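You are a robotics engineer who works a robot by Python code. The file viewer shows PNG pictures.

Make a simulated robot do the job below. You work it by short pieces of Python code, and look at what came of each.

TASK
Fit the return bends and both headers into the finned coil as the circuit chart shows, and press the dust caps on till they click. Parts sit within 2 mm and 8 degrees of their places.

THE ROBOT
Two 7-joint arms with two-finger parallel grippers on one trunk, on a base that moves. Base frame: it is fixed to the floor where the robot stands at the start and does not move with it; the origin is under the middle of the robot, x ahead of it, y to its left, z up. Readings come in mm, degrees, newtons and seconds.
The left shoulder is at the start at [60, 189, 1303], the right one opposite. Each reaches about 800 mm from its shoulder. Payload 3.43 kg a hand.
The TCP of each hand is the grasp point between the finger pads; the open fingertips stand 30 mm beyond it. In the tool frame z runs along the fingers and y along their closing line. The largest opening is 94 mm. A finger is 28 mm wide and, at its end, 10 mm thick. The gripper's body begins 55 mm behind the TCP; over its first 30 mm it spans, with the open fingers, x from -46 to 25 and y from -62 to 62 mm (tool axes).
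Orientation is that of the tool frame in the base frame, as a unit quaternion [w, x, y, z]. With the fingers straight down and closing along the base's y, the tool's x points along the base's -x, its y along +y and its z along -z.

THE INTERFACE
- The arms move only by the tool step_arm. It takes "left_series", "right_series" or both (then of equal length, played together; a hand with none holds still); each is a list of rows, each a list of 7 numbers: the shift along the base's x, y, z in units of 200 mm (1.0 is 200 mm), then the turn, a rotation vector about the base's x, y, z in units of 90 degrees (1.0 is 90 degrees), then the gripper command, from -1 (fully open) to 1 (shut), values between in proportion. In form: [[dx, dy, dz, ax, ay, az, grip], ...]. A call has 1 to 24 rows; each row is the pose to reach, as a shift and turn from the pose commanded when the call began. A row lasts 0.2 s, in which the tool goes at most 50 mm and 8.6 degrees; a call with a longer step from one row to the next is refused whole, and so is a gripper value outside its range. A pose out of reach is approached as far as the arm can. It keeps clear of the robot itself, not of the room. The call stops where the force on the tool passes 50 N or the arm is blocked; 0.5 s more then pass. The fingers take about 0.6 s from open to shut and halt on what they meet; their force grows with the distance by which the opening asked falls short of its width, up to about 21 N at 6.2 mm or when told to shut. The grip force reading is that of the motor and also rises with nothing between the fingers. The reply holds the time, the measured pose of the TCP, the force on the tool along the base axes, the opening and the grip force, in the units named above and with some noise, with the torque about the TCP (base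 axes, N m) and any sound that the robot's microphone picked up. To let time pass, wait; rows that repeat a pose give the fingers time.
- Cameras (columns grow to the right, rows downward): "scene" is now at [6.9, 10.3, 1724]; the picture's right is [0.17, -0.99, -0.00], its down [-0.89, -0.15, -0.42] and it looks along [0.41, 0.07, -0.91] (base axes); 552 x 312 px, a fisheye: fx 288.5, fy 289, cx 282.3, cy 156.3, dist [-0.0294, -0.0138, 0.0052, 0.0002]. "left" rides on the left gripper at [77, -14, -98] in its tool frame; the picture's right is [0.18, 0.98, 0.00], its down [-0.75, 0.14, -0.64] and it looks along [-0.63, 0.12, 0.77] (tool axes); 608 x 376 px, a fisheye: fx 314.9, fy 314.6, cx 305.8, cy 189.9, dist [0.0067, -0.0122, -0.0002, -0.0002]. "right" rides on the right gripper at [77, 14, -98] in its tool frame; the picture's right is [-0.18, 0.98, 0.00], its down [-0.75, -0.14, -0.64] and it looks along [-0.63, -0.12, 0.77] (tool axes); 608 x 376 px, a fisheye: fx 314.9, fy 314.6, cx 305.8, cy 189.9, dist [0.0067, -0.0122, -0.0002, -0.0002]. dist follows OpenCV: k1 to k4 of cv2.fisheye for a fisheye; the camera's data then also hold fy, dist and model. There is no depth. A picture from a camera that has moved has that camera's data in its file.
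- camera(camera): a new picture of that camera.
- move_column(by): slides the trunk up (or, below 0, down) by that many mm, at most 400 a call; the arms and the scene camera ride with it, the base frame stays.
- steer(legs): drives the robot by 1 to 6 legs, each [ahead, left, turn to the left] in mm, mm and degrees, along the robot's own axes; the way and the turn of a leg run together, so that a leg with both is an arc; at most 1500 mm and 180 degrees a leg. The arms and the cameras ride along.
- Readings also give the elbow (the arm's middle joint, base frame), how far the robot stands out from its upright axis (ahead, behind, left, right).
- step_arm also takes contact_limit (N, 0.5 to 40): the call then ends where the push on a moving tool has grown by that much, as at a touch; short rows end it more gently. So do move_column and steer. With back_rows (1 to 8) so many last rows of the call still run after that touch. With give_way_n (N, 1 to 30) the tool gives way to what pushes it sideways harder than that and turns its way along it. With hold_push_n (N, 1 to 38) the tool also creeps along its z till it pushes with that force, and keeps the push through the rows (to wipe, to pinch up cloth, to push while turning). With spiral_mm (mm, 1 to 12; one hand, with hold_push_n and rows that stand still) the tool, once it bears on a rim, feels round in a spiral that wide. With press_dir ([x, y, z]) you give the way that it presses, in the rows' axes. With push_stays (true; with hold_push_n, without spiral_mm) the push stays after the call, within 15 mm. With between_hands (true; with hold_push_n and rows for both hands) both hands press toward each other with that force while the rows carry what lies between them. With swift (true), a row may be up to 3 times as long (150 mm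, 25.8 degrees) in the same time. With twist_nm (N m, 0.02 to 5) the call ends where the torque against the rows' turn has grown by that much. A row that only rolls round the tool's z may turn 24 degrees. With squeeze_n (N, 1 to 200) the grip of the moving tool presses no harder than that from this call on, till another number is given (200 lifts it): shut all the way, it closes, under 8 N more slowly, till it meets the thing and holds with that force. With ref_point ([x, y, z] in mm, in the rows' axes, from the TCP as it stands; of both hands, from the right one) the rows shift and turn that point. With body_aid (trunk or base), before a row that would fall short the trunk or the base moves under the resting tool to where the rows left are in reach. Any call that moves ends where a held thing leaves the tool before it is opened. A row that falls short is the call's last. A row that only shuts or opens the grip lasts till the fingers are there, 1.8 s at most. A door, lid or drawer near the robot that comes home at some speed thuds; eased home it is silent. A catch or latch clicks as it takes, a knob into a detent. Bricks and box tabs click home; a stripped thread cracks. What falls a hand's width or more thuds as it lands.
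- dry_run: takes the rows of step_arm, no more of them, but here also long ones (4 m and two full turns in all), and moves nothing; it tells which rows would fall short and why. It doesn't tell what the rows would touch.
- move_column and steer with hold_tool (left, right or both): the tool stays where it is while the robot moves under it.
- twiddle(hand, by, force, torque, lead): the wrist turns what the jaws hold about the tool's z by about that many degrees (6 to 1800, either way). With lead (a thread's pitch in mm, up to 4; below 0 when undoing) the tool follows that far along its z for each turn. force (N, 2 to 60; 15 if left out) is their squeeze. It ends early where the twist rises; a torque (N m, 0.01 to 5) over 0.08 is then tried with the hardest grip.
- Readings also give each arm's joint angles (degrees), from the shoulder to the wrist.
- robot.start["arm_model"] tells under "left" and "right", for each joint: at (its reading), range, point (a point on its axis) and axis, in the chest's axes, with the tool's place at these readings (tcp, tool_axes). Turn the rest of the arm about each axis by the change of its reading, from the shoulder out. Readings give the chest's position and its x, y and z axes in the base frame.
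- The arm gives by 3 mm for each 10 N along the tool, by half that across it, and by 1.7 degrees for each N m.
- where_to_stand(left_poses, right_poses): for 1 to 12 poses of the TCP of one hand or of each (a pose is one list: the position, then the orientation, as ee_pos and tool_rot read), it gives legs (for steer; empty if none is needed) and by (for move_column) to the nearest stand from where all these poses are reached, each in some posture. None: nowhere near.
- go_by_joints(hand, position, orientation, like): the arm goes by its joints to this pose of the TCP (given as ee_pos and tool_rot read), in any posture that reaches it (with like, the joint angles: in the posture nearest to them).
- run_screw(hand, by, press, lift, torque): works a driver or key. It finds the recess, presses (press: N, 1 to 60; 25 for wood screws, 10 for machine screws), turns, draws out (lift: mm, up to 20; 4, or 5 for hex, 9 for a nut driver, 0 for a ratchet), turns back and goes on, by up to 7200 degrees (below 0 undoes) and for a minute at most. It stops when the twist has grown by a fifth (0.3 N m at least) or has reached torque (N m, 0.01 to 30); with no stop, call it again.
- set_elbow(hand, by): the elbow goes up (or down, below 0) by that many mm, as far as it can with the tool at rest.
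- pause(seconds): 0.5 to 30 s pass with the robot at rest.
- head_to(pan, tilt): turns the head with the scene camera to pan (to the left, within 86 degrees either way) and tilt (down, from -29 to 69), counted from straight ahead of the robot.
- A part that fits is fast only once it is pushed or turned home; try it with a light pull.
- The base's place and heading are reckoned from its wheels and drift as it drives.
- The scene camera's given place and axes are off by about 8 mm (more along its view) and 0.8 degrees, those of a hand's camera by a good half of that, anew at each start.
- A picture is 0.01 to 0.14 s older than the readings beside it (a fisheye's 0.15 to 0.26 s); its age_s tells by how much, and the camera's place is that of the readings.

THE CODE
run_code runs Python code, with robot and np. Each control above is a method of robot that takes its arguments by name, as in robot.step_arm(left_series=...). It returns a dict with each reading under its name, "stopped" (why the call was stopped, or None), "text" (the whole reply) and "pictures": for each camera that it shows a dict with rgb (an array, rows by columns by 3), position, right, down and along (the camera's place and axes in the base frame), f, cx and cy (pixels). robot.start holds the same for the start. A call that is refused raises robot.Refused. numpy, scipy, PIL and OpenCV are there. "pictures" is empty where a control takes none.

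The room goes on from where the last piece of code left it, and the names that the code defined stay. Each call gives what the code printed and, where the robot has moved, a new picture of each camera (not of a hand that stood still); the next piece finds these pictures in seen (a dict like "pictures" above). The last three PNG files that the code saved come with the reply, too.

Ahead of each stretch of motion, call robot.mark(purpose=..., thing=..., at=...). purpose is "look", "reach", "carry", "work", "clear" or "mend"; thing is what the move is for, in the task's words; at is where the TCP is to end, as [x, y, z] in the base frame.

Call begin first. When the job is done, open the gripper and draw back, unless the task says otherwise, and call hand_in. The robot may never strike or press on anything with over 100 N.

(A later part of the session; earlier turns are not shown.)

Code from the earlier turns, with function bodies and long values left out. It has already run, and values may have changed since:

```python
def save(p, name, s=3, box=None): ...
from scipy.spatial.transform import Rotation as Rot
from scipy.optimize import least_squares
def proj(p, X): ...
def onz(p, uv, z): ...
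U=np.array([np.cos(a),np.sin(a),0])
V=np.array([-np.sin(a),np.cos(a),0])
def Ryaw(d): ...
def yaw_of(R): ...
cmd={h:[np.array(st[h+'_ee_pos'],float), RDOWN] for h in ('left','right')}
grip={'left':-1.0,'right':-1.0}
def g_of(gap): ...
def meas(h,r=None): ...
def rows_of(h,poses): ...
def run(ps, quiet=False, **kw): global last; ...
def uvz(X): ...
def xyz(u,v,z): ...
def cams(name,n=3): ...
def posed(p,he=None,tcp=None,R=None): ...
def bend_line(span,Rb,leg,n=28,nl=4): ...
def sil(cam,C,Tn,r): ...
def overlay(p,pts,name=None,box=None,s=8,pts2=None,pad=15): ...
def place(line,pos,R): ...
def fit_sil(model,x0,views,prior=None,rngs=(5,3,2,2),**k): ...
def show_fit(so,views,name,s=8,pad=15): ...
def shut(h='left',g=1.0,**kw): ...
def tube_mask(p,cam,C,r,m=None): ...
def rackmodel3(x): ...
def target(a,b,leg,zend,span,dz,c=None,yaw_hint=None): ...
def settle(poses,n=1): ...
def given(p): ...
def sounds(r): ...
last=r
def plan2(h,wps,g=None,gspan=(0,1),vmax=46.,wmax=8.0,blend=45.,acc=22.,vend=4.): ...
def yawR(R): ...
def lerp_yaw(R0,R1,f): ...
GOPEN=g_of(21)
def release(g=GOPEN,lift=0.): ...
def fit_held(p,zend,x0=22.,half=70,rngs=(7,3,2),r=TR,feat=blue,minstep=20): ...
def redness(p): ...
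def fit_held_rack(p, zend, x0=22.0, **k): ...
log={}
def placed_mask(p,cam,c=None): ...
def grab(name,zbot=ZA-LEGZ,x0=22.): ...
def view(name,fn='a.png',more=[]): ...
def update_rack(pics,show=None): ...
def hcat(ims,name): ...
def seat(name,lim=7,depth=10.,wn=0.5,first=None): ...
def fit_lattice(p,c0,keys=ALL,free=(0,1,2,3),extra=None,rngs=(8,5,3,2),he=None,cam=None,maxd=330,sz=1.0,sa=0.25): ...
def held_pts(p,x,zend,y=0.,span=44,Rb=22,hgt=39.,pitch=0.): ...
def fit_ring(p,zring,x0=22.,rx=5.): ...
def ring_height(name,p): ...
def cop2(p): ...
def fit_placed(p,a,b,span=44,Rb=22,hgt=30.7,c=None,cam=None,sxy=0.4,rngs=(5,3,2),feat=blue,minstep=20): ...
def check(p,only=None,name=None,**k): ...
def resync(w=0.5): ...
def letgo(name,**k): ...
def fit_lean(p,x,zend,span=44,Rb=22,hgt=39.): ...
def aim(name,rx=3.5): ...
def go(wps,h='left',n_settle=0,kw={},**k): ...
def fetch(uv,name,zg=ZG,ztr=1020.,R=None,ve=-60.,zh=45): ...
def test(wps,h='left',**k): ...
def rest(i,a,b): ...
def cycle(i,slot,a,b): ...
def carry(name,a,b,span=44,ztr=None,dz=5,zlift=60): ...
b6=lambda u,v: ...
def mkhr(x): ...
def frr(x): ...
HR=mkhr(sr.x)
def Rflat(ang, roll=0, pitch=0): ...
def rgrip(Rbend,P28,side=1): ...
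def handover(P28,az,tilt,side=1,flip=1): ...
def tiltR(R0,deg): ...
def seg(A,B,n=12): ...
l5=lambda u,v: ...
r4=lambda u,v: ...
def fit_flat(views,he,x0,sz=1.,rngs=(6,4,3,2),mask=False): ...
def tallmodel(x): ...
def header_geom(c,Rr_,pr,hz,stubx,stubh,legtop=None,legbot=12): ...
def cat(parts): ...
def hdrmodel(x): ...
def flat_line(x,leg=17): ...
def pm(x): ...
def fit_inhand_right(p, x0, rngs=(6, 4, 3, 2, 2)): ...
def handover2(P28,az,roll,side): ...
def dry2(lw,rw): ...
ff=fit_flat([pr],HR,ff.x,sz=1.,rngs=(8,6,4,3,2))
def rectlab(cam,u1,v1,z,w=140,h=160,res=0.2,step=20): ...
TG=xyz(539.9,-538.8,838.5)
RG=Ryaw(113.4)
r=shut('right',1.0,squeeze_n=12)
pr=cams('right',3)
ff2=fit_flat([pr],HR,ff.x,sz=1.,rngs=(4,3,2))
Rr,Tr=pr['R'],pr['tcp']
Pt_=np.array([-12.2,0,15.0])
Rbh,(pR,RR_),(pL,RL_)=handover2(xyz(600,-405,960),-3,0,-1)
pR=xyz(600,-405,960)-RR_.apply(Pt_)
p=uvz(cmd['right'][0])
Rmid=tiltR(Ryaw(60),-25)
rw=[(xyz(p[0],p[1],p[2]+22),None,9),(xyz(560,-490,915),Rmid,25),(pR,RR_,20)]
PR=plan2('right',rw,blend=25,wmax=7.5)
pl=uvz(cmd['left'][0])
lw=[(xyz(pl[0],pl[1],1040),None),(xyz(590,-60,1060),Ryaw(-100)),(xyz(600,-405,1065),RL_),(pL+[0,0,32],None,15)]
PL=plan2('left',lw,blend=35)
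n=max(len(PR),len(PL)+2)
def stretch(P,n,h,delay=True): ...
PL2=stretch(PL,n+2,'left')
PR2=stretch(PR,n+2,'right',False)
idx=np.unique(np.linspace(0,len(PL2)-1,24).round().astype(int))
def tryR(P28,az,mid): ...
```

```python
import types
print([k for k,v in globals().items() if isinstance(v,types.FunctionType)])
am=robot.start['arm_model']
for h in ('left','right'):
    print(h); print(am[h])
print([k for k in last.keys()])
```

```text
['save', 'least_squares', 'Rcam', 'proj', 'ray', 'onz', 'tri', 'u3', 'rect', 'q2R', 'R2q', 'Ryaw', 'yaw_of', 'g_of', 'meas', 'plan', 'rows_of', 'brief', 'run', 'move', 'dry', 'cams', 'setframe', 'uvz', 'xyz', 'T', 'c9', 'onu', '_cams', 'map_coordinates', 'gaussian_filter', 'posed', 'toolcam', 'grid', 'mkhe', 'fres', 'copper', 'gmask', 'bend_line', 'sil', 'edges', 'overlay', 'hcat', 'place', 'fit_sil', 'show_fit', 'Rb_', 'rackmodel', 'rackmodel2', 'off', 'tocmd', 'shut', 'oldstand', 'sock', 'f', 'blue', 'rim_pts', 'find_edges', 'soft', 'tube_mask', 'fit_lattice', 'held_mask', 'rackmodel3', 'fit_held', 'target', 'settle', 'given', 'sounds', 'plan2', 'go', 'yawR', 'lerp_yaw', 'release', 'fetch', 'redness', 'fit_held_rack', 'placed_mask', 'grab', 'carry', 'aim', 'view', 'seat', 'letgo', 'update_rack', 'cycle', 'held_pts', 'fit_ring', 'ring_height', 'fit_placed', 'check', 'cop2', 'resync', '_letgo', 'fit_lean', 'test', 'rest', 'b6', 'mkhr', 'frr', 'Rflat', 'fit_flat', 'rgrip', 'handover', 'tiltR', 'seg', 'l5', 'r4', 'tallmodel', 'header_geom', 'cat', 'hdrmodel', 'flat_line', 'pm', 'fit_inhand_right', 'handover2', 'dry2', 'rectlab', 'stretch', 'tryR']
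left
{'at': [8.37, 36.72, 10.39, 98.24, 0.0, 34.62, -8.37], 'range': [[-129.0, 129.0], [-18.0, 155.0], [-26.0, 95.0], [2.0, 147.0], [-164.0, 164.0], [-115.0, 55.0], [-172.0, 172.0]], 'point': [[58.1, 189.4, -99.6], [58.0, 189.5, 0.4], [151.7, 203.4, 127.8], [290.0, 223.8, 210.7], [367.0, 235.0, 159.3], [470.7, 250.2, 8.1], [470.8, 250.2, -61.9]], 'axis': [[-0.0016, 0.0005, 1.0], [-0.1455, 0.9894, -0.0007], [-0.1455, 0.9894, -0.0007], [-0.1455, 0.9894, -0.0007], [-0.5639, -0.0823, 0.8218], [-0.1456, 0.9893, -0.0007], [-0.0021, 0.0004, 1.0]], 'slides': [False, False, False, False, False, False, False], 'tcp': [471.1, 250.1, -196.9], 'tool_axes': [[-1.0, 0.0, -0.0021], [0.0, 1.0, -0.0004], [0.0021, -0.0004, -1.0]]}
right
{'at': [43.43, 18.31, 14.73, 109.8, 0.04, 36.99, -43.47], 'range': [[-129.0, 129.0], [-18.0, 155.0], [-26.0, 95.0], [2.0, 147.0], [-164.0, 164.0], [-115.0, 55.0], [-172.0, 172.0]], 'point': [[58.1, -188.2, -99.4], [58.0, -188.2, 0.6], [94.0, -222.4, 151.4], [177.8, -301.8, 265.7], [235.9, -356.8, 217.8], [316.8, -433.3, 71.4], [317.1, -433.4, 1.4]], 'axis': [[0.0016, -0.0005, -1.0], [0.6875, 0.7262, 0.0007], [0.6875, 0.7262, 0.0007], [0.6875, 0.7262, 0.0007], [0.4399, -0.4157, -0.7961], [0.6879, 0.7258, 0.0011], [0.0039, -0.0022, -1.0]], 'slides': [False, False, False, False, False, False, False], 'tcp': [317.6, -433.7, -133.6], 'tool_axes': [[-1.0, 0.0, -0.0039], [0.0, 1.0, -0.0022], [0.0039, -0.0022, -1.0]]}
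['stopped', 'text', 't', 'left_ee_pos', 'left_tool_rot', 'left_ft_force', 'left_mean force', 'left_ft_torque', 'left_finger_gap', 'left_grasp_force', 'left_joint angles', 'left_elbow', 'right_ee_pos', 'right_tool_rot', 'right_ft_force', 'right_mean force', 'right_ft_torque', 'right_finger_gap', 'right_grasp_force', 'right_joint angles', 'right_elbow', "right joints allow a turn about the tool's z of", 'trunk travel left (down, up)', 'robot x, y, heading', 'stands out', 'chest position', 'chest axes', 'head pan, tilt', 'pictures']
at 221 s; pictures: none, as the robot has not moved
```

```python
def fk(h,q,chest=None,full=False):
    m=am[h]; C=np.array(last['chest position']) if chest is None else chest; A=np.array(last['chest axes']).T
    Rr=np.eye(3); t=np.zeros(3); pts=[]
    for i in range(7):
        a=np.array(m['axis'][i]); a=a/np.linalg.norm(a); pt=np.array(m['point'][i]); Ri=Rot.from_rotvec(a*np.radians(q[i]-m['at'][i])).as_matrix()
        pts.append(C+A@(Rr@pt+t)); t=t+Rr@(pt-Ri@pt); Rr=Rr@Ri
    P=C+A@(Rr@np.array(m['tcp'])+t); Rt=Rot.from_matrix(A@Rr@np.array(m['tool_axes']).T)
    return (P,Rt,np.array(pts)) if full else (P,Rt)
def ik(h,P,R,q0,w=0.02,chest=None):
    lo,hi=np.array(am[h]['range']).T
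    def f(q):
        p_,R_=fk(h,q,chest); return np.concatenate([p_-P,np.degrees((R_*R.inv()).as_rotvec())*3,w*(q-q0)])
    s=least_squares(f,np.clip(q0,lo+1.1,hi-1.1),bounds=(lo+1,hi-1)); return s.x,np.linalg.norm(s.fun[:6])
for h in ('left','right'):
    P_,R_=fk(h,last[h+'_joint angles']); print(h,P_-meas(h)[0],np.degrees((R_*meas(h)[1].inv()).as_rotvec()))
q0=np.array(last['right_joint angles'])
for P28,az in [((600,-405,960),-3),((600,-405,960),10),((600,-380,960),10),((620,-400,960),0),((600,-350,960),20),((600,-350,960),45),((570,-300,960),60)]:
    Rbh,(pR,RR_),(pL,RL_)=handover2(xyz(*P28),az,0,-1); pR=xyz(*P28)-RR_.apply(Pt_)
    q,e=ik('right',pR,RR_,np.array([-20,80,0,90,0,-80,0.])); print(P28,az,q.round(0),round(e,2))
```

```text
left [0.94 2.23 1.58] [ 0.   -0.1   0.01]
right [-0.8   1.16  2.46] [-0.08 -0.03 -0.13]
(600, -405, 960) -3 [ -24.   96.   14.   92.    3. -112.    1.] 0.01
(600, -405, 960) 10 [ -12.   96.   13.   91.  -23. -109.   -8.] 0.01
(600, -380, 960) 10 [ -18.   96.   13.   92.  -17. -110.   -6.] 0.01
(620, -400, 960) 0 [ -22.   96.   12.   90.   -2. -108.   -0.] 0.0
(600, -350, 960) 20 [ -16.   96.   12.   91.  -29. -107.   -9.] 0.01
(600, -350, 960) 45 [ -3.  98.   5.  82. -66. -92.  -5.] 0.01
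(570, -300, 960) 60 [ -6.  99.   4.  81. -78. -91.  -3.] 0.01
at 221 s; pictures: none, as the robot has not moved
```

```python
P28h=xyz(620,-400,960)
Rbh,(pR,RR_),(pL,RL_)=handover2(P28h,0,0,-1); pR=P28h-RR_.apply(Pt_)
offR=meas('right')[0]-fk('right',q0)[0]
qg,e=ik('right',pR-offR,RR_,np.array([-20,90,8,88,0,-100,0.]))
c0,R0=cmd['right']
q1,e1=ik('right',c0+[0,0,25]-offR,R0,q0,w=0.05)
print(q1.round(1),qg.round(1))
n=22; ss=(1-np.cos(np.pi*np.arange(1,n+1)/n))/2*0.6+0.4*np.arange(1,n+1)/n
PRr=[(c0+[0,0,dz],R0,1.0) for dz in (4,10,18)]
for s in ss:
    P_,R_=fk('right',q1+(qg-q1)*s); P_=P_+offR+[0,0,22*np.sin(np.pi*s)]; PRr.append((P_,R_,1.0))
PRr[-1]=(pR,RR_,1.0)
for i,(P_,R_,g_) in enumerate(PRr):
    st=np.degrees((R_*PRr[i-1][1].inv()).magnitude()) if i else 0
    print(i,uvz(P_).round(0),'cam',uvz(P_+R_.apply([77,14,-98])).round(0),round(st,1))
pl=uvz(cmd['left'][0])
lw=[(xyz(pl[0],pl[1],1040),None),(xyz(595,-60,1065),Ryaw(-100)),(xyz(620,-400,1070),RL_),(pL+[0,0,34],None,15)]
PL=plan2('left',lw,blend=35); print(len(PL),len(PRr))
N=len(PRr)+2; PL2=stretch(PL,N,'left'); PR2=stretch(PRr,N,'right',False)
idx=np.unique(np.linspace(0,N-1,24).round().astype(int))
print(robot.dry_run(left_series=rows_of('left',[PL2[i] for i in idx]),right_series=rows_of('right',[PR2[i] for i in idx]))['text'])
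```

```text
[  -3.4   83.6   -4.6   88.5    0.3   12.4 -110.1] [ -22.7   95.    13.    90.3   -1.2 -108.3   -0.3]
0 [ 540. -539.  842.] cam [ 525. -616.  940.] 0
1 [ 540. -539.  848.] cam [ 525. -616.  946.] 0.0
2 [ 540. -539.  856.] cam [ 525. -616.  954.] 0.0
3 [ 545. -537.  862.] cam [ 524. -613.  960.] 2.7
4 [ 551. -536.  860.] cam [ 523. -609.  958.] 3.5
5 [ 558. -533.  858.] cam [ 521. -603.  955.] 4.2
6 [ 566. -530.  856.] cam [ 520. -597.  952.] 4.9
7 [ 575. -526.  855.] cam [ 518. -589.  947.] 5.6
8 [ 584. -521.  856.] cam [ 516. -580.  942.] 6.2
9 [ 594. -516.  857.] cam [ 513. -570.  936.] 6.7
10 [ 603. -509.  859.] cam [ 512. -559.  929.] 7.2
11 [ 612. -502.  863.] cam [ 510. -546.  921.] 7.5
12 [ 620. -493.  868.] cam [ 510. -533.  913.] 7.8
13 [ 626. -484.  874.] cam [ 509. -519.  904.] 8.0
14 [ 631. -474.  881.] cam [ 510. -504.  896.] 8.1
15 [ 633. -465.  888.] cam [ 510. -489.  888.] 8.0
16 [ 634. -455.  896.] cam [ 511. -474.  882.] 7.9
17 [ 634. -445.  904.] cam [ 512. -459.  876.] 7.6
18 [ 631. -436.  912.] cam [ 513. -445.  872.] 7.2
19 [ 628. -427.  920.] cam [ 513. -431.  870.] 6.8
20 [ 623. -420.  927.] cam [ 512. -419.  869.] 6.2
21 [ 618. -413.  934.] cam [ 511. -409.  869.] 5.5
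22 [ 613. -408.  939.] cam [ 510. -399.  869.] 4.7
23 [ 609. -403.  944.] cam [ 508. -392.  870.] 3.9
24 [ 605. -400.  948.] cam [ 507. -386.  871.] 3.1
16 25
every row is in reach
at 221 s; pictures: scene
```

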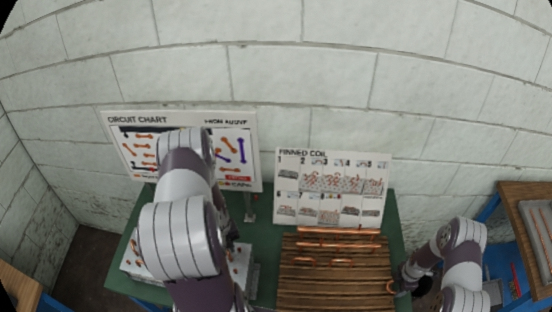

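```python
n=21; k_=np.arange(1,n+1)/n; ss=(1-np.cos(np.pi*k_))/2*0.5+0.5*k_
PRr=[(c0+[0,0,dz],R0,1.0) for dz in (5,15)]
for s in ss:
    P_,R_=fk('right',q1+(qg-q1)*s); P_=P_+offR+np.array([0,0,42*np.sin(np.pi*s)])-U*20*np.sin(np.pi*s)**2; PRr.append((P_,R_,1.0))
PRr[-1]=(pR,RR_,1.0)
print(max(np.degrees((PRr[i][1]*PRr[i-1][1].inv()).magnitude()) for i in range(1,len(PRr))))
lw=[(xyz(pl[0],pl[1],1040),None,30),(xyz(595,-60,1068),Ryaw(-100),36),(xyz(620,-400,1072),RL_,36),(pL+[0,0,34],None,12)]
PL=plan2('left',lw,blend=35); print(len(PL))
PL2=stretch(PL,23,'left')+[PL[-1]]; PR2=PRr+[PRr[-1]]
t=robot.dry_run(left_series=rows_of('left',PL2),right_series=rows_of('right',PR2))['text']; print(t)
assert 'every row' in t and len(PL2)==24
robot.mark(purpose='mend',thing='dropped short return bend (hand-over)',at=pR.tolist())
r=run({'left':PL2,'right':PR2}); print(r['right_joint angles'],[l for l in r['text'].split('\n') if 'heard' in l])
pl_=cams('left',3); pr=cams('right',3); save(pl_,'a.png',s=2)
```

```text
8.09488670901788
19
every row is in reach
left t 227.0 pos [ 728.6 -113.3 1038.5] ypr [-66.33  -0.23  -0.28] F [-0.1, -0.5, -0.1] T [-0.02, 0.02, 0.0] gap 20.5 gf 0.1 stop None
right t 227.0 pos [ 716.2 -119.8  947.3] ypr [ 89.89 -65.84  89.72] F [0.2, -0.4, -0.2] T [0.0, -0.01, -0.02] gap 52.5 gf 10.0 stop None
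[-22.6, 95.2, 13.3, 89.3, -1.4, -108.0, -0.5] []
at 227 s; pictures: scene, right, left, a.png
```

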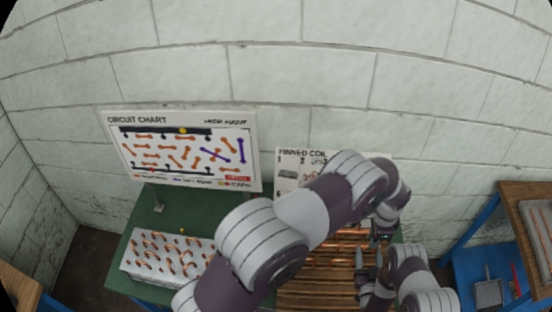

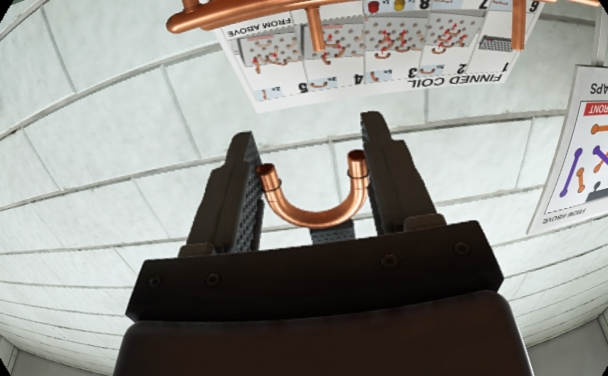

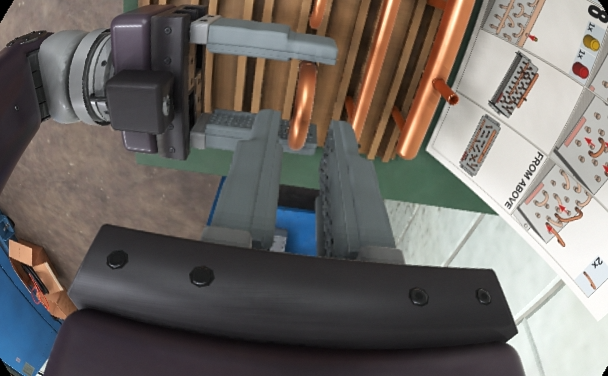

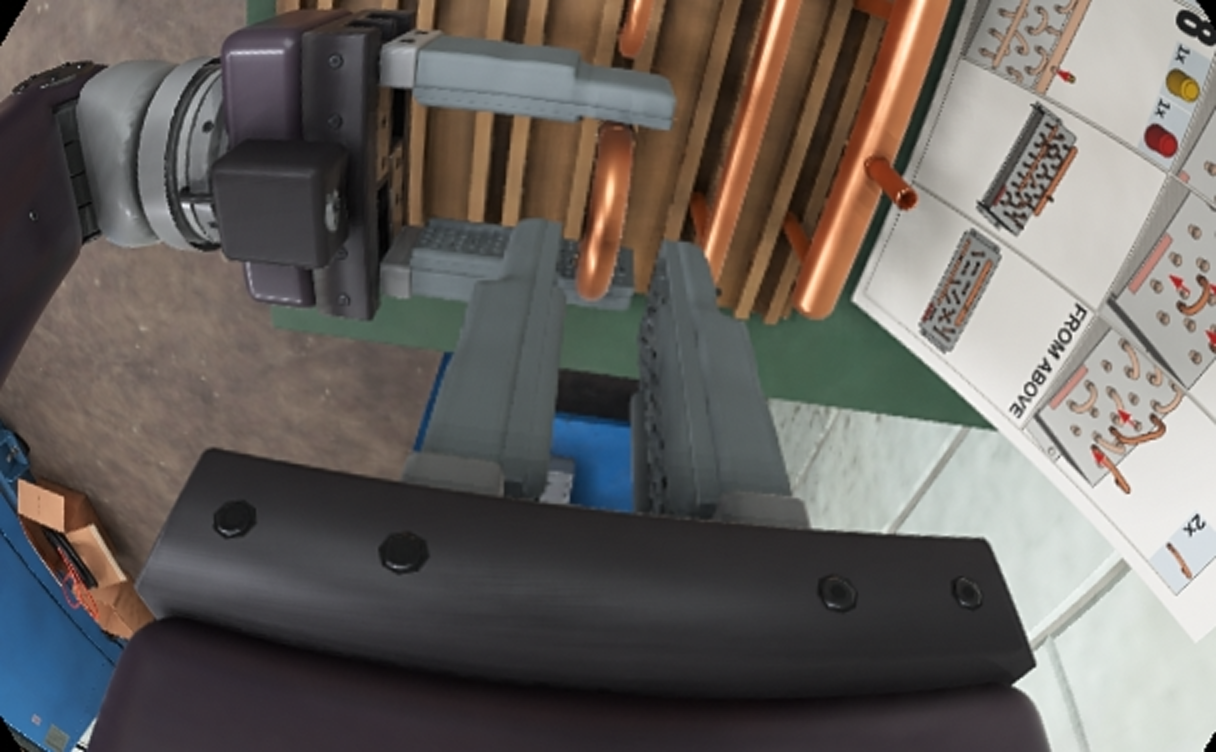

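```python
ih=fit_inhand_right(pr,np.array([-11.8,0,15.0,180.,0,0]),rngs=(3,2,2)); print(ih.x,ih.rms)
Rbw=pr['R']*ih.R; Pw=pr['tcp']+pr['R'].apply(ih.x[:3]); apex=Pw+Rbw.apply([0,0,28]); print('apex by right',uvz(apex),Rbw.as_matrix().round(3))
C0,T0=bend_line(44,22,1,n=40,nl=1); m=(C0[:,2]>-14)
camL=posed(pl_)
def modL(x):
    Rr_=Rot.from_euler('z',x[3],degrees=True)*Rbw
    return [(0,camL,*place(C0[m] if False else (C0[m],T0[m]),apex+U*x[0]+V*x[1]+[0,0,x[2]],Rr_),4.66)]
so=fit_sil(modL,np.zeros(4),[pl_],prior=lambda x:np.array([x[1]/2,x[2]/1.5,x[3]/1.5]),rngs=(6,4,3,2)); print(so.x,so.rms,so.n,so.sd)
show_fit(so,[pl_],'a.png',s=8,pad=20)
apL=apex+U*so.x[0]+V*so.x[1]+[0,0,so.x[2]]; print('apex in left tool',pl_['R'].inv().apply(apL-pl_['tcp']))
```

```text
[-13.6    0.09  15.73 181.19  -0.42   1.69] 0.39629953347303043
apex by right [ 622.19 -401.09  988.85] [[ 0.41  0.91  0.04]
 [-0.91  0.42 -0.  ]
 [-0.02 -0.03  1.  ]]
[-2.92 -2.19 -1.59 -1.99] 0.3566364743227592 52 [0.12 1.01 1.01 0.49]
apex in left tool [-3.11 -0.31 51.26]
at 227 s; pictures: a.png
```

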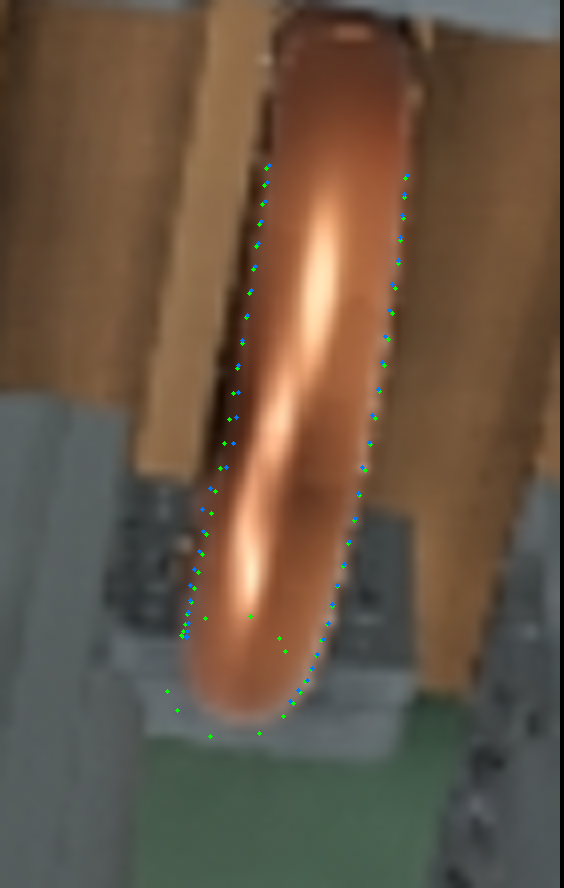

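```python
name='short return bend 12'
mL=meas('left')[0]; ul=uvz(mL); print(ul)
tg=xyz(ul[0]-0.2,-401.3,998.0); RLg=Ryaw(-66.3)
robot.mark(purpose='reach',thing=name,at=tg.tolist())
r=run({'left':[(tg+[0,0,dz],RLg,GOPEN) for dz in (35,30,25,20,15,10,5,1.5,0)]},contact_limit=4)
assert not r['stopped']
r=shut('left',1.0,squeeze_n=14); print(r['left_finger_gap'],r['right_ft_force'])
assert 7.5<r['left_finger_gap']<10.5
G0=cams('left',2)
robot.mark(purpose='clear',thing=name,at=cmd['right'][0].tolist())
r=shut('right',g_of(70))
pl_=cams('left',3); pr=cams('right',3); hcat([overlay(G0,np.array([[0,0]]),box=(230,40,390,240),s=4),overlay(pl_,np.array([[0,0]]),box=(230,40,390,240),s=4),overlay(pr,np.array([[0,0]]),box=(220,80,420,280),s=4)],'a.png')
```

```text
[ 619.53 -399.85 1038.5 ]
left t 229.3 pos [ 728.5 -115.6  997.1] ypr [-66.33  -0.16  -0.38] F [0.4, 0.3, -0.1] T [0.02, -0.01, 0.0] gap 20.5 gf 0.0 stop None
left t 230.3 pos [ 728.3 -115.3  997.3] ypr [-65.92   0.09  -0.35] F [0.9, 0.5, -0.6] T [0.02, 0.0, 0.03] gap 8.9 gf 14.2 stop None
8.9 [-0.8, 1.1, 0.1]
right t 230.9 pos [ 715.9 -120.3  946. ] ypr [ 89.85 -65.92  89.76] F [0.6, 0.0, -0.8] T [0.02, -0.02, -0.01] gap 69.4 gf 0.1 stop None
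at 231 s; pictures: scene, right, left, a.png
```

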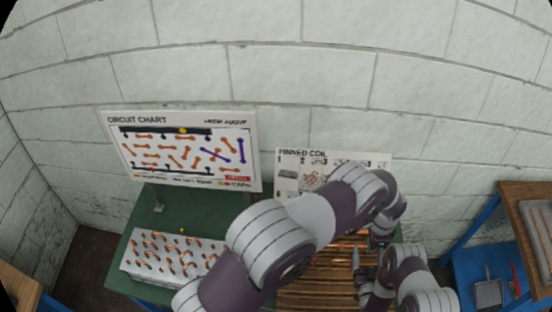

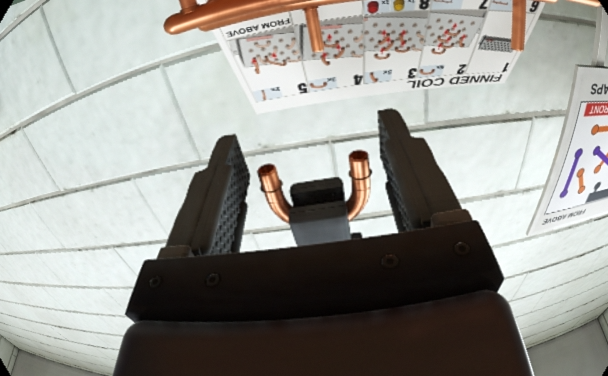

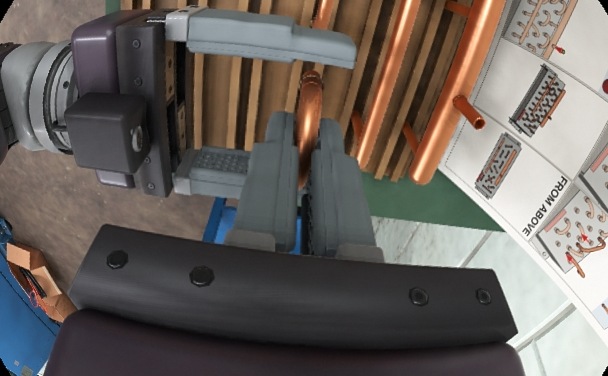

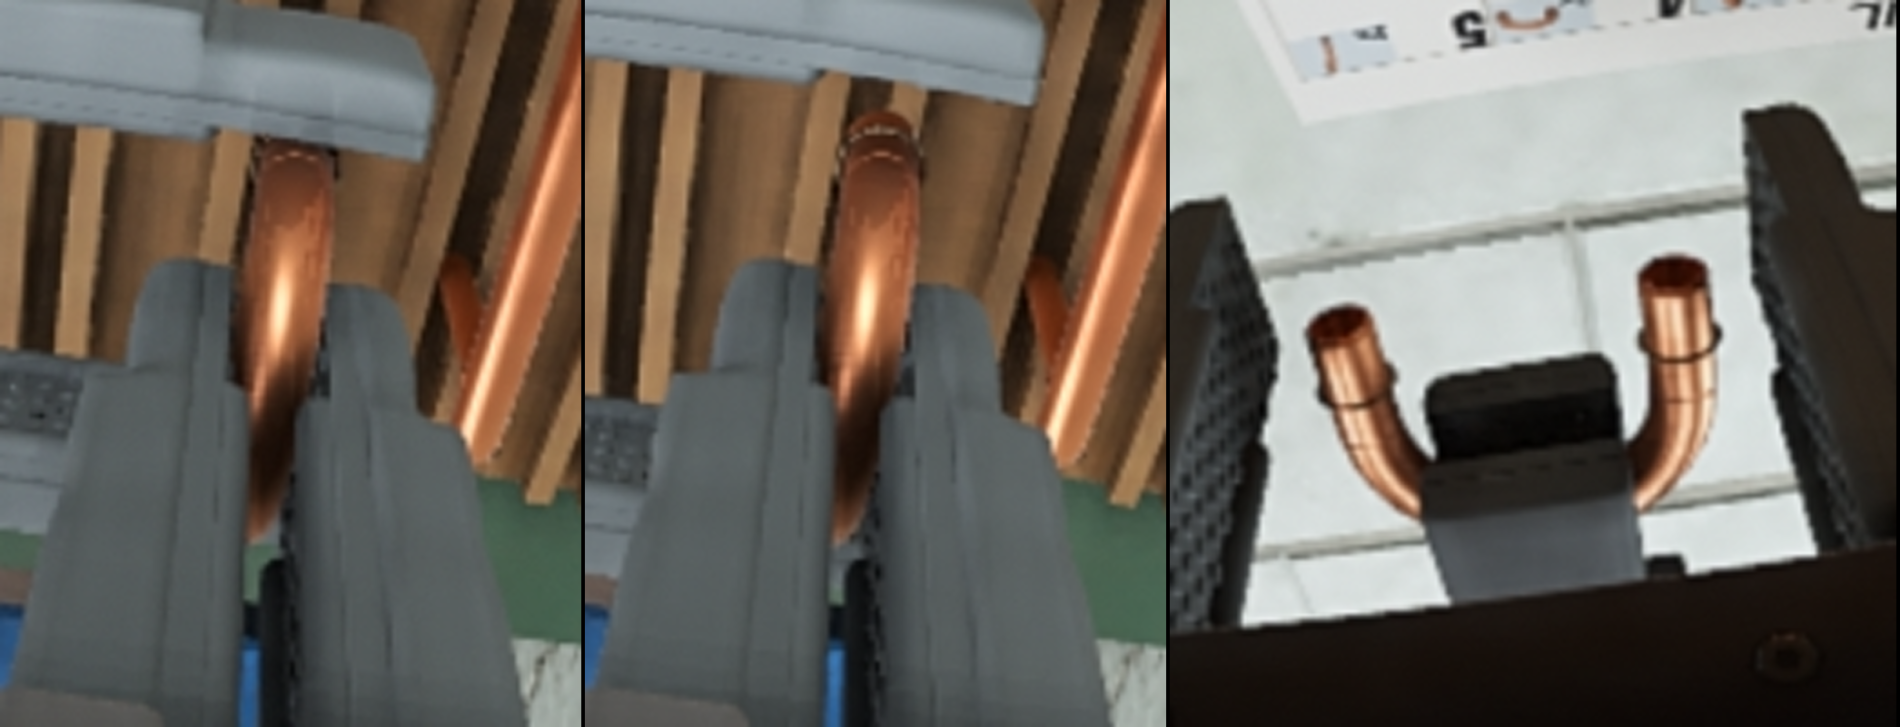

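```python
Lp,LR=pl_['tcp'],pl_['R']; camR=posed(pr,HR)
cor=np.array([[sx*14,sy*4.45,30] for sx in(-1,1) for sy in (-1,1)]+[[sx*14,-14.5,30] for sx in(-1,1)]+[[sx*14,-14.5,0] for sx in(-1,1)])
W=Lp+LR.apply(cor)
C0,T0=bend_line(44,22,17,n=30,nl=8); m=(np.abs(C0[:,0])>18.5)&(C0[:,2]>-37)
def modR(x):
    Rr_=LR*Rot.from_euler('y',x[3],degrees=True)*Rot.from_euler('x',180,degrees=True)
    return [(0,camR,*place((C0[m],T0[m]),Lp+LR.apply(x[:3]),Rr_),4.66)]
so=fit_sil(modR,np.array([0,0,10.2,0]),[pr],prior=lambda x:np.array([x[1]/2,(x[2]-10.2)/2,x[3]/3]),rngs=(6,4,3,2),mask=False); print(so.x,so.rms,so.n,so.sd)
ends=Lp+LR.apply(so.x[:3]+np.array([[22,0,39],[-22,0,39],[22,0,29],[-22,0,29]]))
overlay(pr,np.vstack([sil(*so.model[0][1:])[0],proj(camR,ends)]),'a.png',pts2=proj(camR,W),s=10,pad=15)
for ze in (48,49.2,50.5): print(ze,fit_ring(pl_,ze-10,22.,5.), fit_held_rack(pl_,ze).x)
```

```text
[ 1.21 -0.01 11.14  0.72] 0.44216475533523153 52 [0.23 0.26 0.42 0.47]
48 (24.485280791023882, 36.81801251531146) [17.71  0.76]
49.2 (24.08913995664505, 35.78956183794393) [17.79  0.32]
50.5 (23.649526025484096, 34.40287542402935) [28.16 -0.35]
at 231 s; pictures: a.png
```

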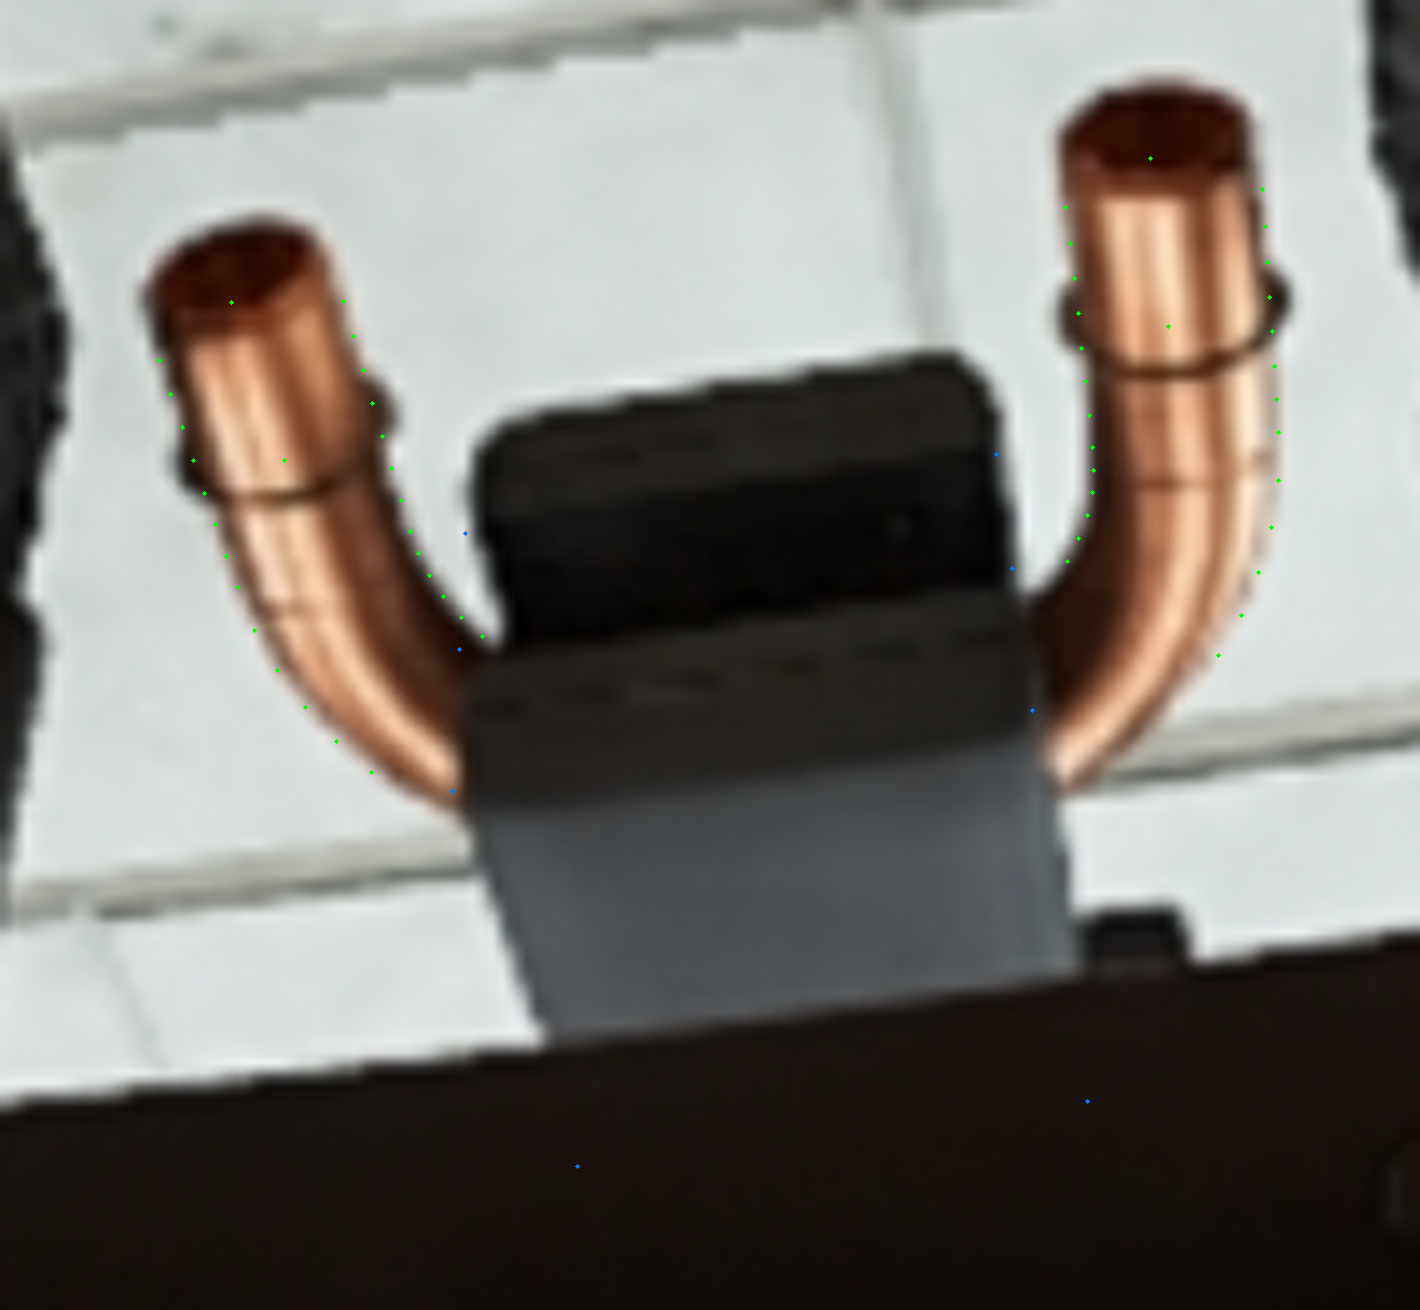

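```python
class H_: pass
hh=H_(); hh.x=np.array([23.5,0.0]); hh.uv=np.zeros((1,2)); hh.e=np.zeros((1,2)); hh.ok=np.array([True])
log[name]=dict(G=pl_,h=hh,zend=50.9,a=(3,7),b=(3,8),span=44); d=log[name]
tp,tR=target((3,7),(3,8),hh.x,d['zend'],44,5); t=uvz(tp); p=uvz(cmd['left'][0]); print(t,yaw_of(tR))
lw=[(xyz(p[0],p[1],p[2]+34),None,10),(xyz(530,-75,1040),None,34),(xyz(t[0],t[1],1035),tR,30),(tp,None,18)]
PL=plan2('left',lw,blend=22,vend=2.5,acc=14); PL=PL+[PL[-1]]; print(len(PL))
qa=np.array(last['right_joint angles']); offR=cmd['right'][0]-fk('right',qa)[0]; qb=np.array([14,84,12,98,-1,-88,0.])
print(uvz(fk('right',qb)[0]),uvz(fk('right',qb,full=True)[2][3]))
n=12; ss=(1-np.cos(np.pi*np.arange(1,n+1)/n))/2
PRr=[(cmd['right'][0],cmd['right'][1],grip['right'])]*6+[(fk('right',qa+(qb-qa)*s)[0]+offR,fk('right',qa+(qb-qa)*s)[1],grip['right']) for s in ss]
PR2=stretch(PRr,len(PL),'right',False)
for i in range(0,len(PL),2): print(i,uvz(PL[i][0]).round(0),uvz(PR2[i][0]).round(0))
idx=np.unique(np.linspace(0,len(PL)-1,24).round().astype(int))
print(robot.dry_run(left_series=rows_of('left',[PL[i] for i in idx]),right_series=rows_of('right',[PR2[i] for i in idx]))['text'])
ps=cams('scene',1); print('other bench corner',uvz(onz(ps,np.array([500.,180]),900)),uvz(onz(ps,np.array([535.,298]),900)))
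```

```text
[499.77  48.02 987.5 ] [-66.11   0.    -0.  ]
23
[ 530.87 -684.67  951.66] [ 398.35 -586.08 1279.14]
0 [ 619. -401. 1007.] [ 605. -400.  948.]
2 [ 618. -397. 1026.] [ 605. -400.  948.]
4 [ 608. -359. 1033.] [ 605. -400.  948.]
6 [ 590. -296. 1035.] [ 606. -405.  948.]
8 [ 573. -233. 1036.] [ 608. -443.  948.]
10 [ 556. -170. 1038.] [ 603. -510.  949.]
12 [ 539. -107. 1039.] [ 584. -585.  950.]
14 [ 523.  -48. 1039.] [ 555. -648.  951.]
16 [ 510.    8. 1037.] [ 534. -681.  952.]
18 [ 500.   46. 1024.] [ 531. -685.  952.]
20 [500.  48. 993.] [ 531. -685.  952.]
22 [500.  48. 988.] [ 531. -685.  952.]
every row is in reach
other bench corner [[ 1009.23 -1200.84   900.  ]] [[  370.03 -1158.79   900.  ]]
at 231 s; pictures: scene
```

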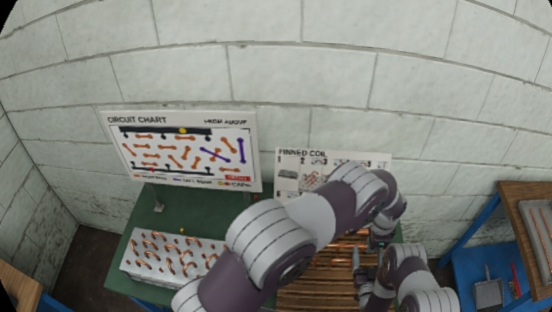

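```python
robot.mark(purpose='carry',thing=name,at=(tp-[0,0,15]).tolist())
r=run({'left':PL,'right':PR2}); print(cmd['left'][0]-meas('left')[0],[l for l in r['text'].split('\n') if 'heard' in l])
assert not r['stopped'] and r['left_finger_gap']>7.5
aim(name)
overlay(d['H'],d['s'].uv,'a.png',box=(180,0,480,230),s=5,pts2=d['s'].e[d['s'].ok]);
```

```text
left t 236.0 pos [436.2 246.9 985.3] ypr [-66.33  -0.26  -0.44] F [0.8, 0.0, 0.0] T [0.0, 0.01, -0.02] gap 8.8 gf 14.3 stop None
right t 236.0 pos [ 764.5 -410.7  949.3] ypr [-39.65 -69.77 -37.59] F [-0.6, -0.7, -0.4] T [-0.01, 0.01, 0.0] gap 69.4 gf 0.0 stop None
[0.83 0.24 2.2 ] []
   ring x 23.26 q 30.8 lean y 0.93 45 (grasp [23.5  0. ] )
   lattice [613.3    5.54 930.94  23.78] rms 0.36 47 err tool [ 0.67 -0.23  3.46] dyaw 0.11
at 236 s; pictures: scene, right, left, a.png
```

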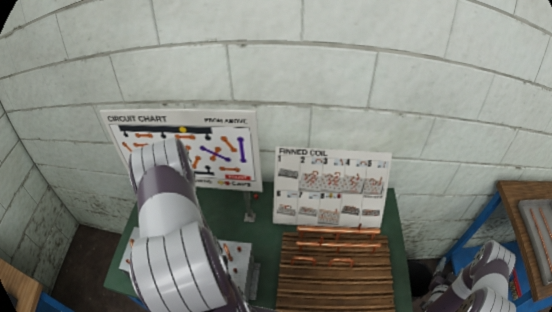

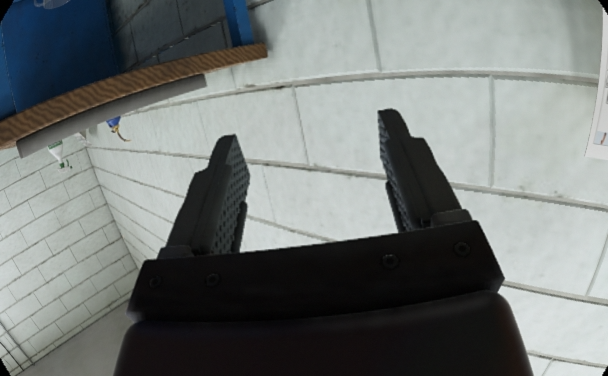

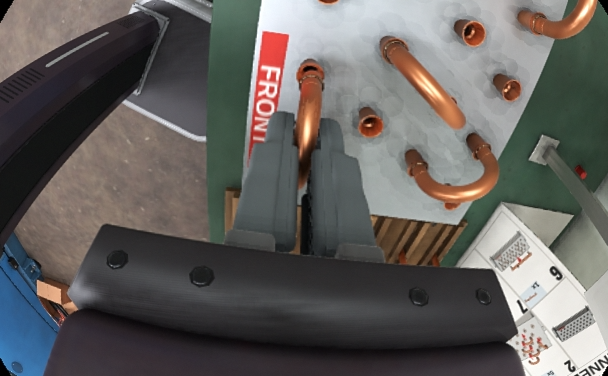

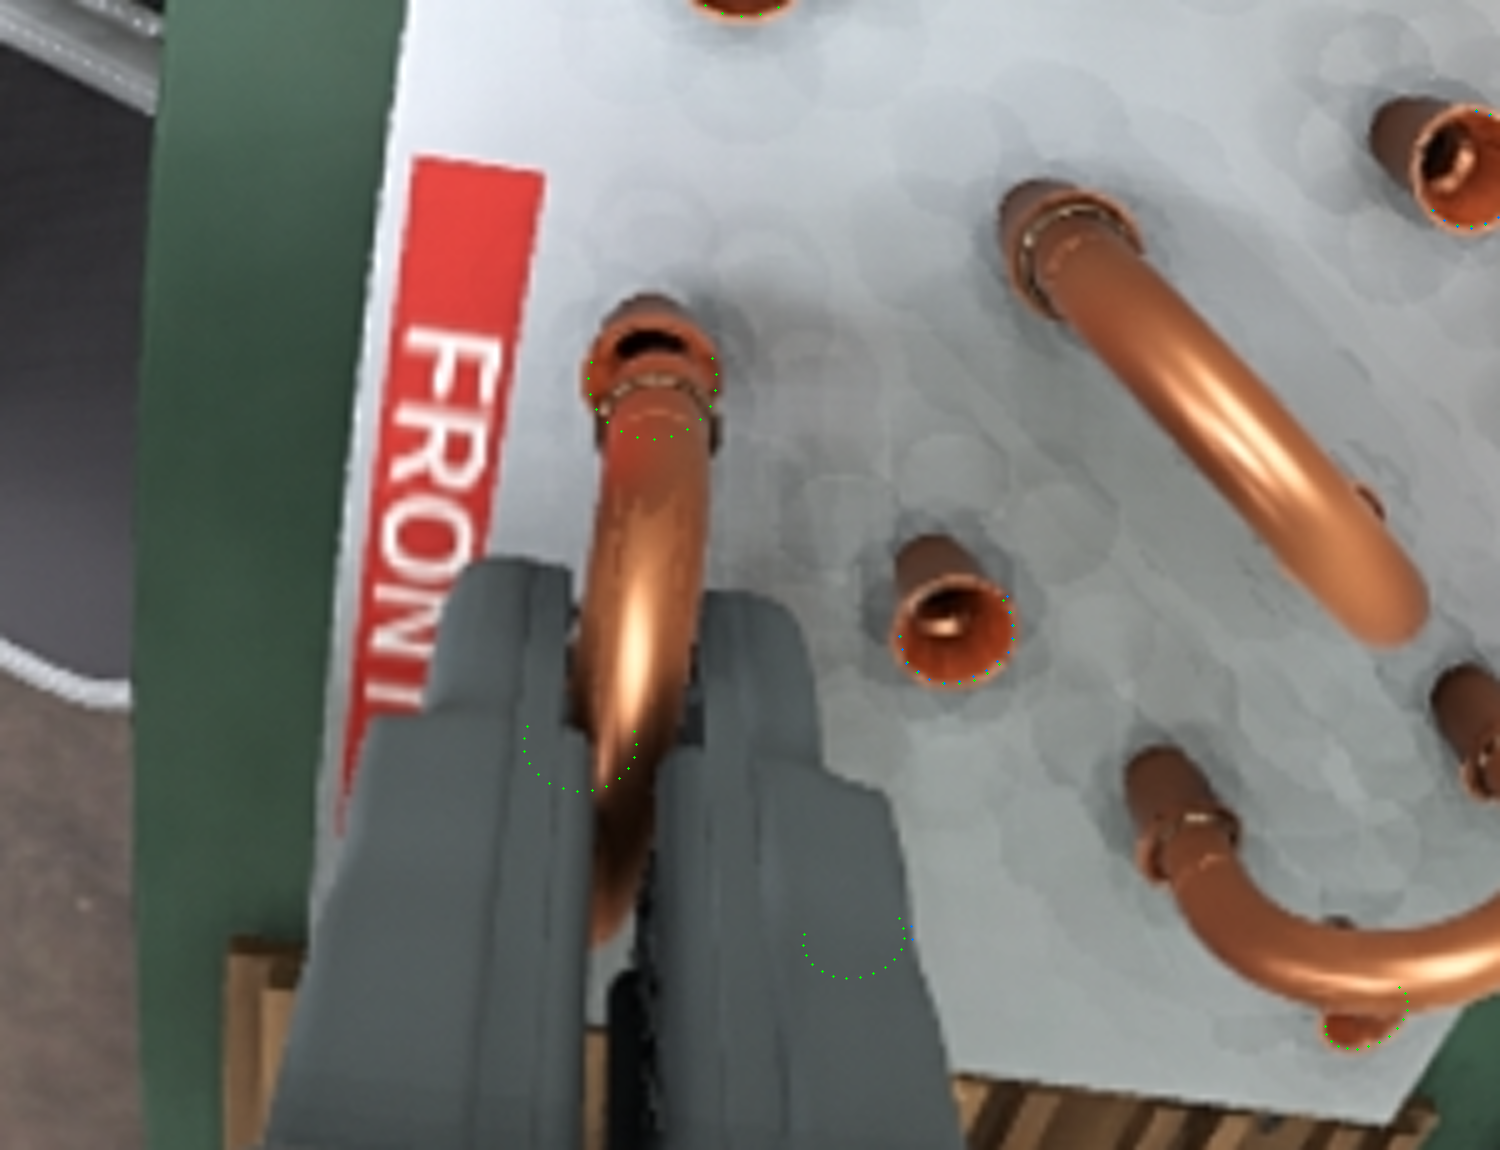

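```python
d['err']=d['err']-d['H']['R'].apply([0,0.8-d['h'].x[1],0]); d['h'].x[1]=0.8
ok=seat(name,lim=6); print(ok)
Q=cams('left',2); overlay(Q,np.array([[0,0]]),'a.png',box=(230,20,420,210),s=6);
```

```text
vision-nominal [-0.75  0.18 -0.66]
left t 237.6 pos [436.1 247.3 975.1] ypr [-66.33  -0.26  -0.44] F [0.7, 0.1, -1.5] T [0.0, 0.02, -0.01] gap 8.8 gf 14.3 stop stopped in row 6 (left hand): the force on the tool changed by as much as was asked; the commanded pose now lies on the row's line, as far along as the tool got
   inserted 6.7 mm; ends at z 924.2 stop: True seated-nominal [-0.08  0.22]
False
at 238 s; pictures: scene, left, a.png
```

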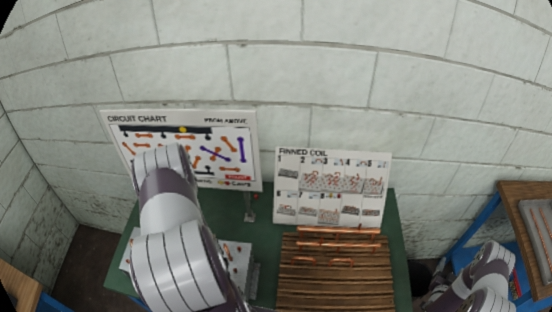

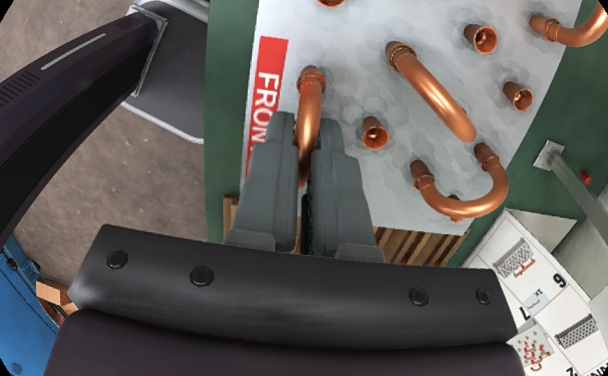

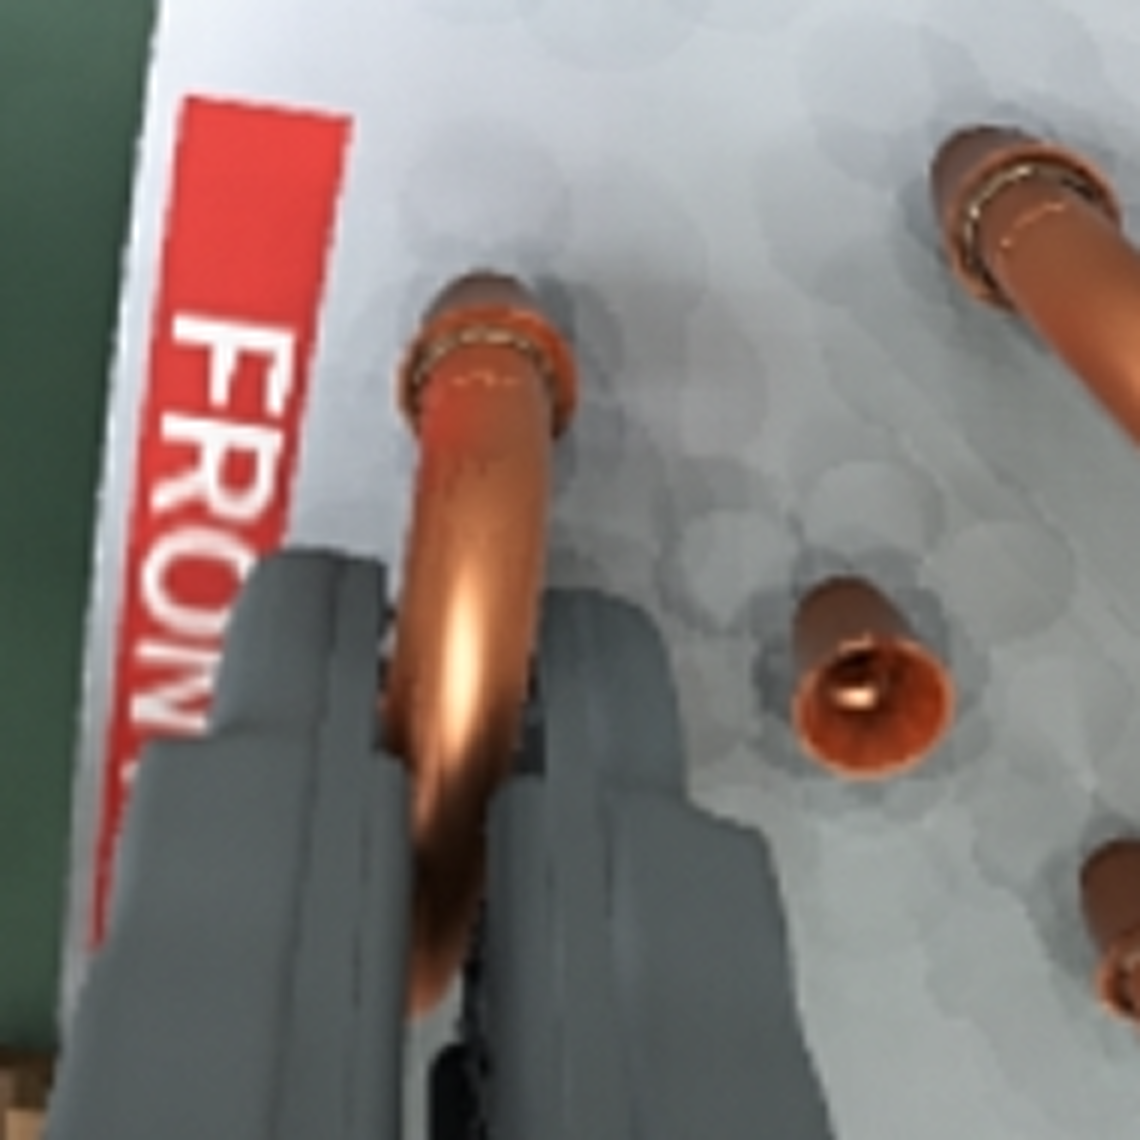

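```python
letgo(name,hgt=30.7); x=check(d['Q'],None,name='a.png')
overlay(d['Q'],np.array([[0,0]]),'b.png',box=(230,20,420,210),s=6);
```

```text
left t 238.2 pos [434.2 246.5 973.2] ypr [-66.33  -0.26  -0.44] F [0.3, 0.2, -0.4] T [0.02, 0.01, 0.0] gap 21.0 gf 0.0 stop None
   lattice [612.83   6.21 931.43  23.77] 50
    (0, 4) (0, 5) dx dy dz lean pitch [-0.19 -0.06 -0.05 -1.   -0.23] sd z 1.26 n 19 rms 0.54
    (2, 6) (1, 7) dx dy dz lean pitch [-0.02 -0.03  0.46 -0.54 -0.7 ] sd z 1.05 n 62 rms 0.36
    (0, 7) (1, 8) dx dy dz lean pitch [0.12 0.05 0.21 0.07 0.02] sd z 0.51 n 29 rms 0.1
    (3, 7) (3, 8) dx dy dz lean pitch [-0.17  0.8  -1.64  1.45 -1.08] sd z 0.62 n 44 rms 0.54
at 238 s; pictures: scene, left, a.png, b.png
```

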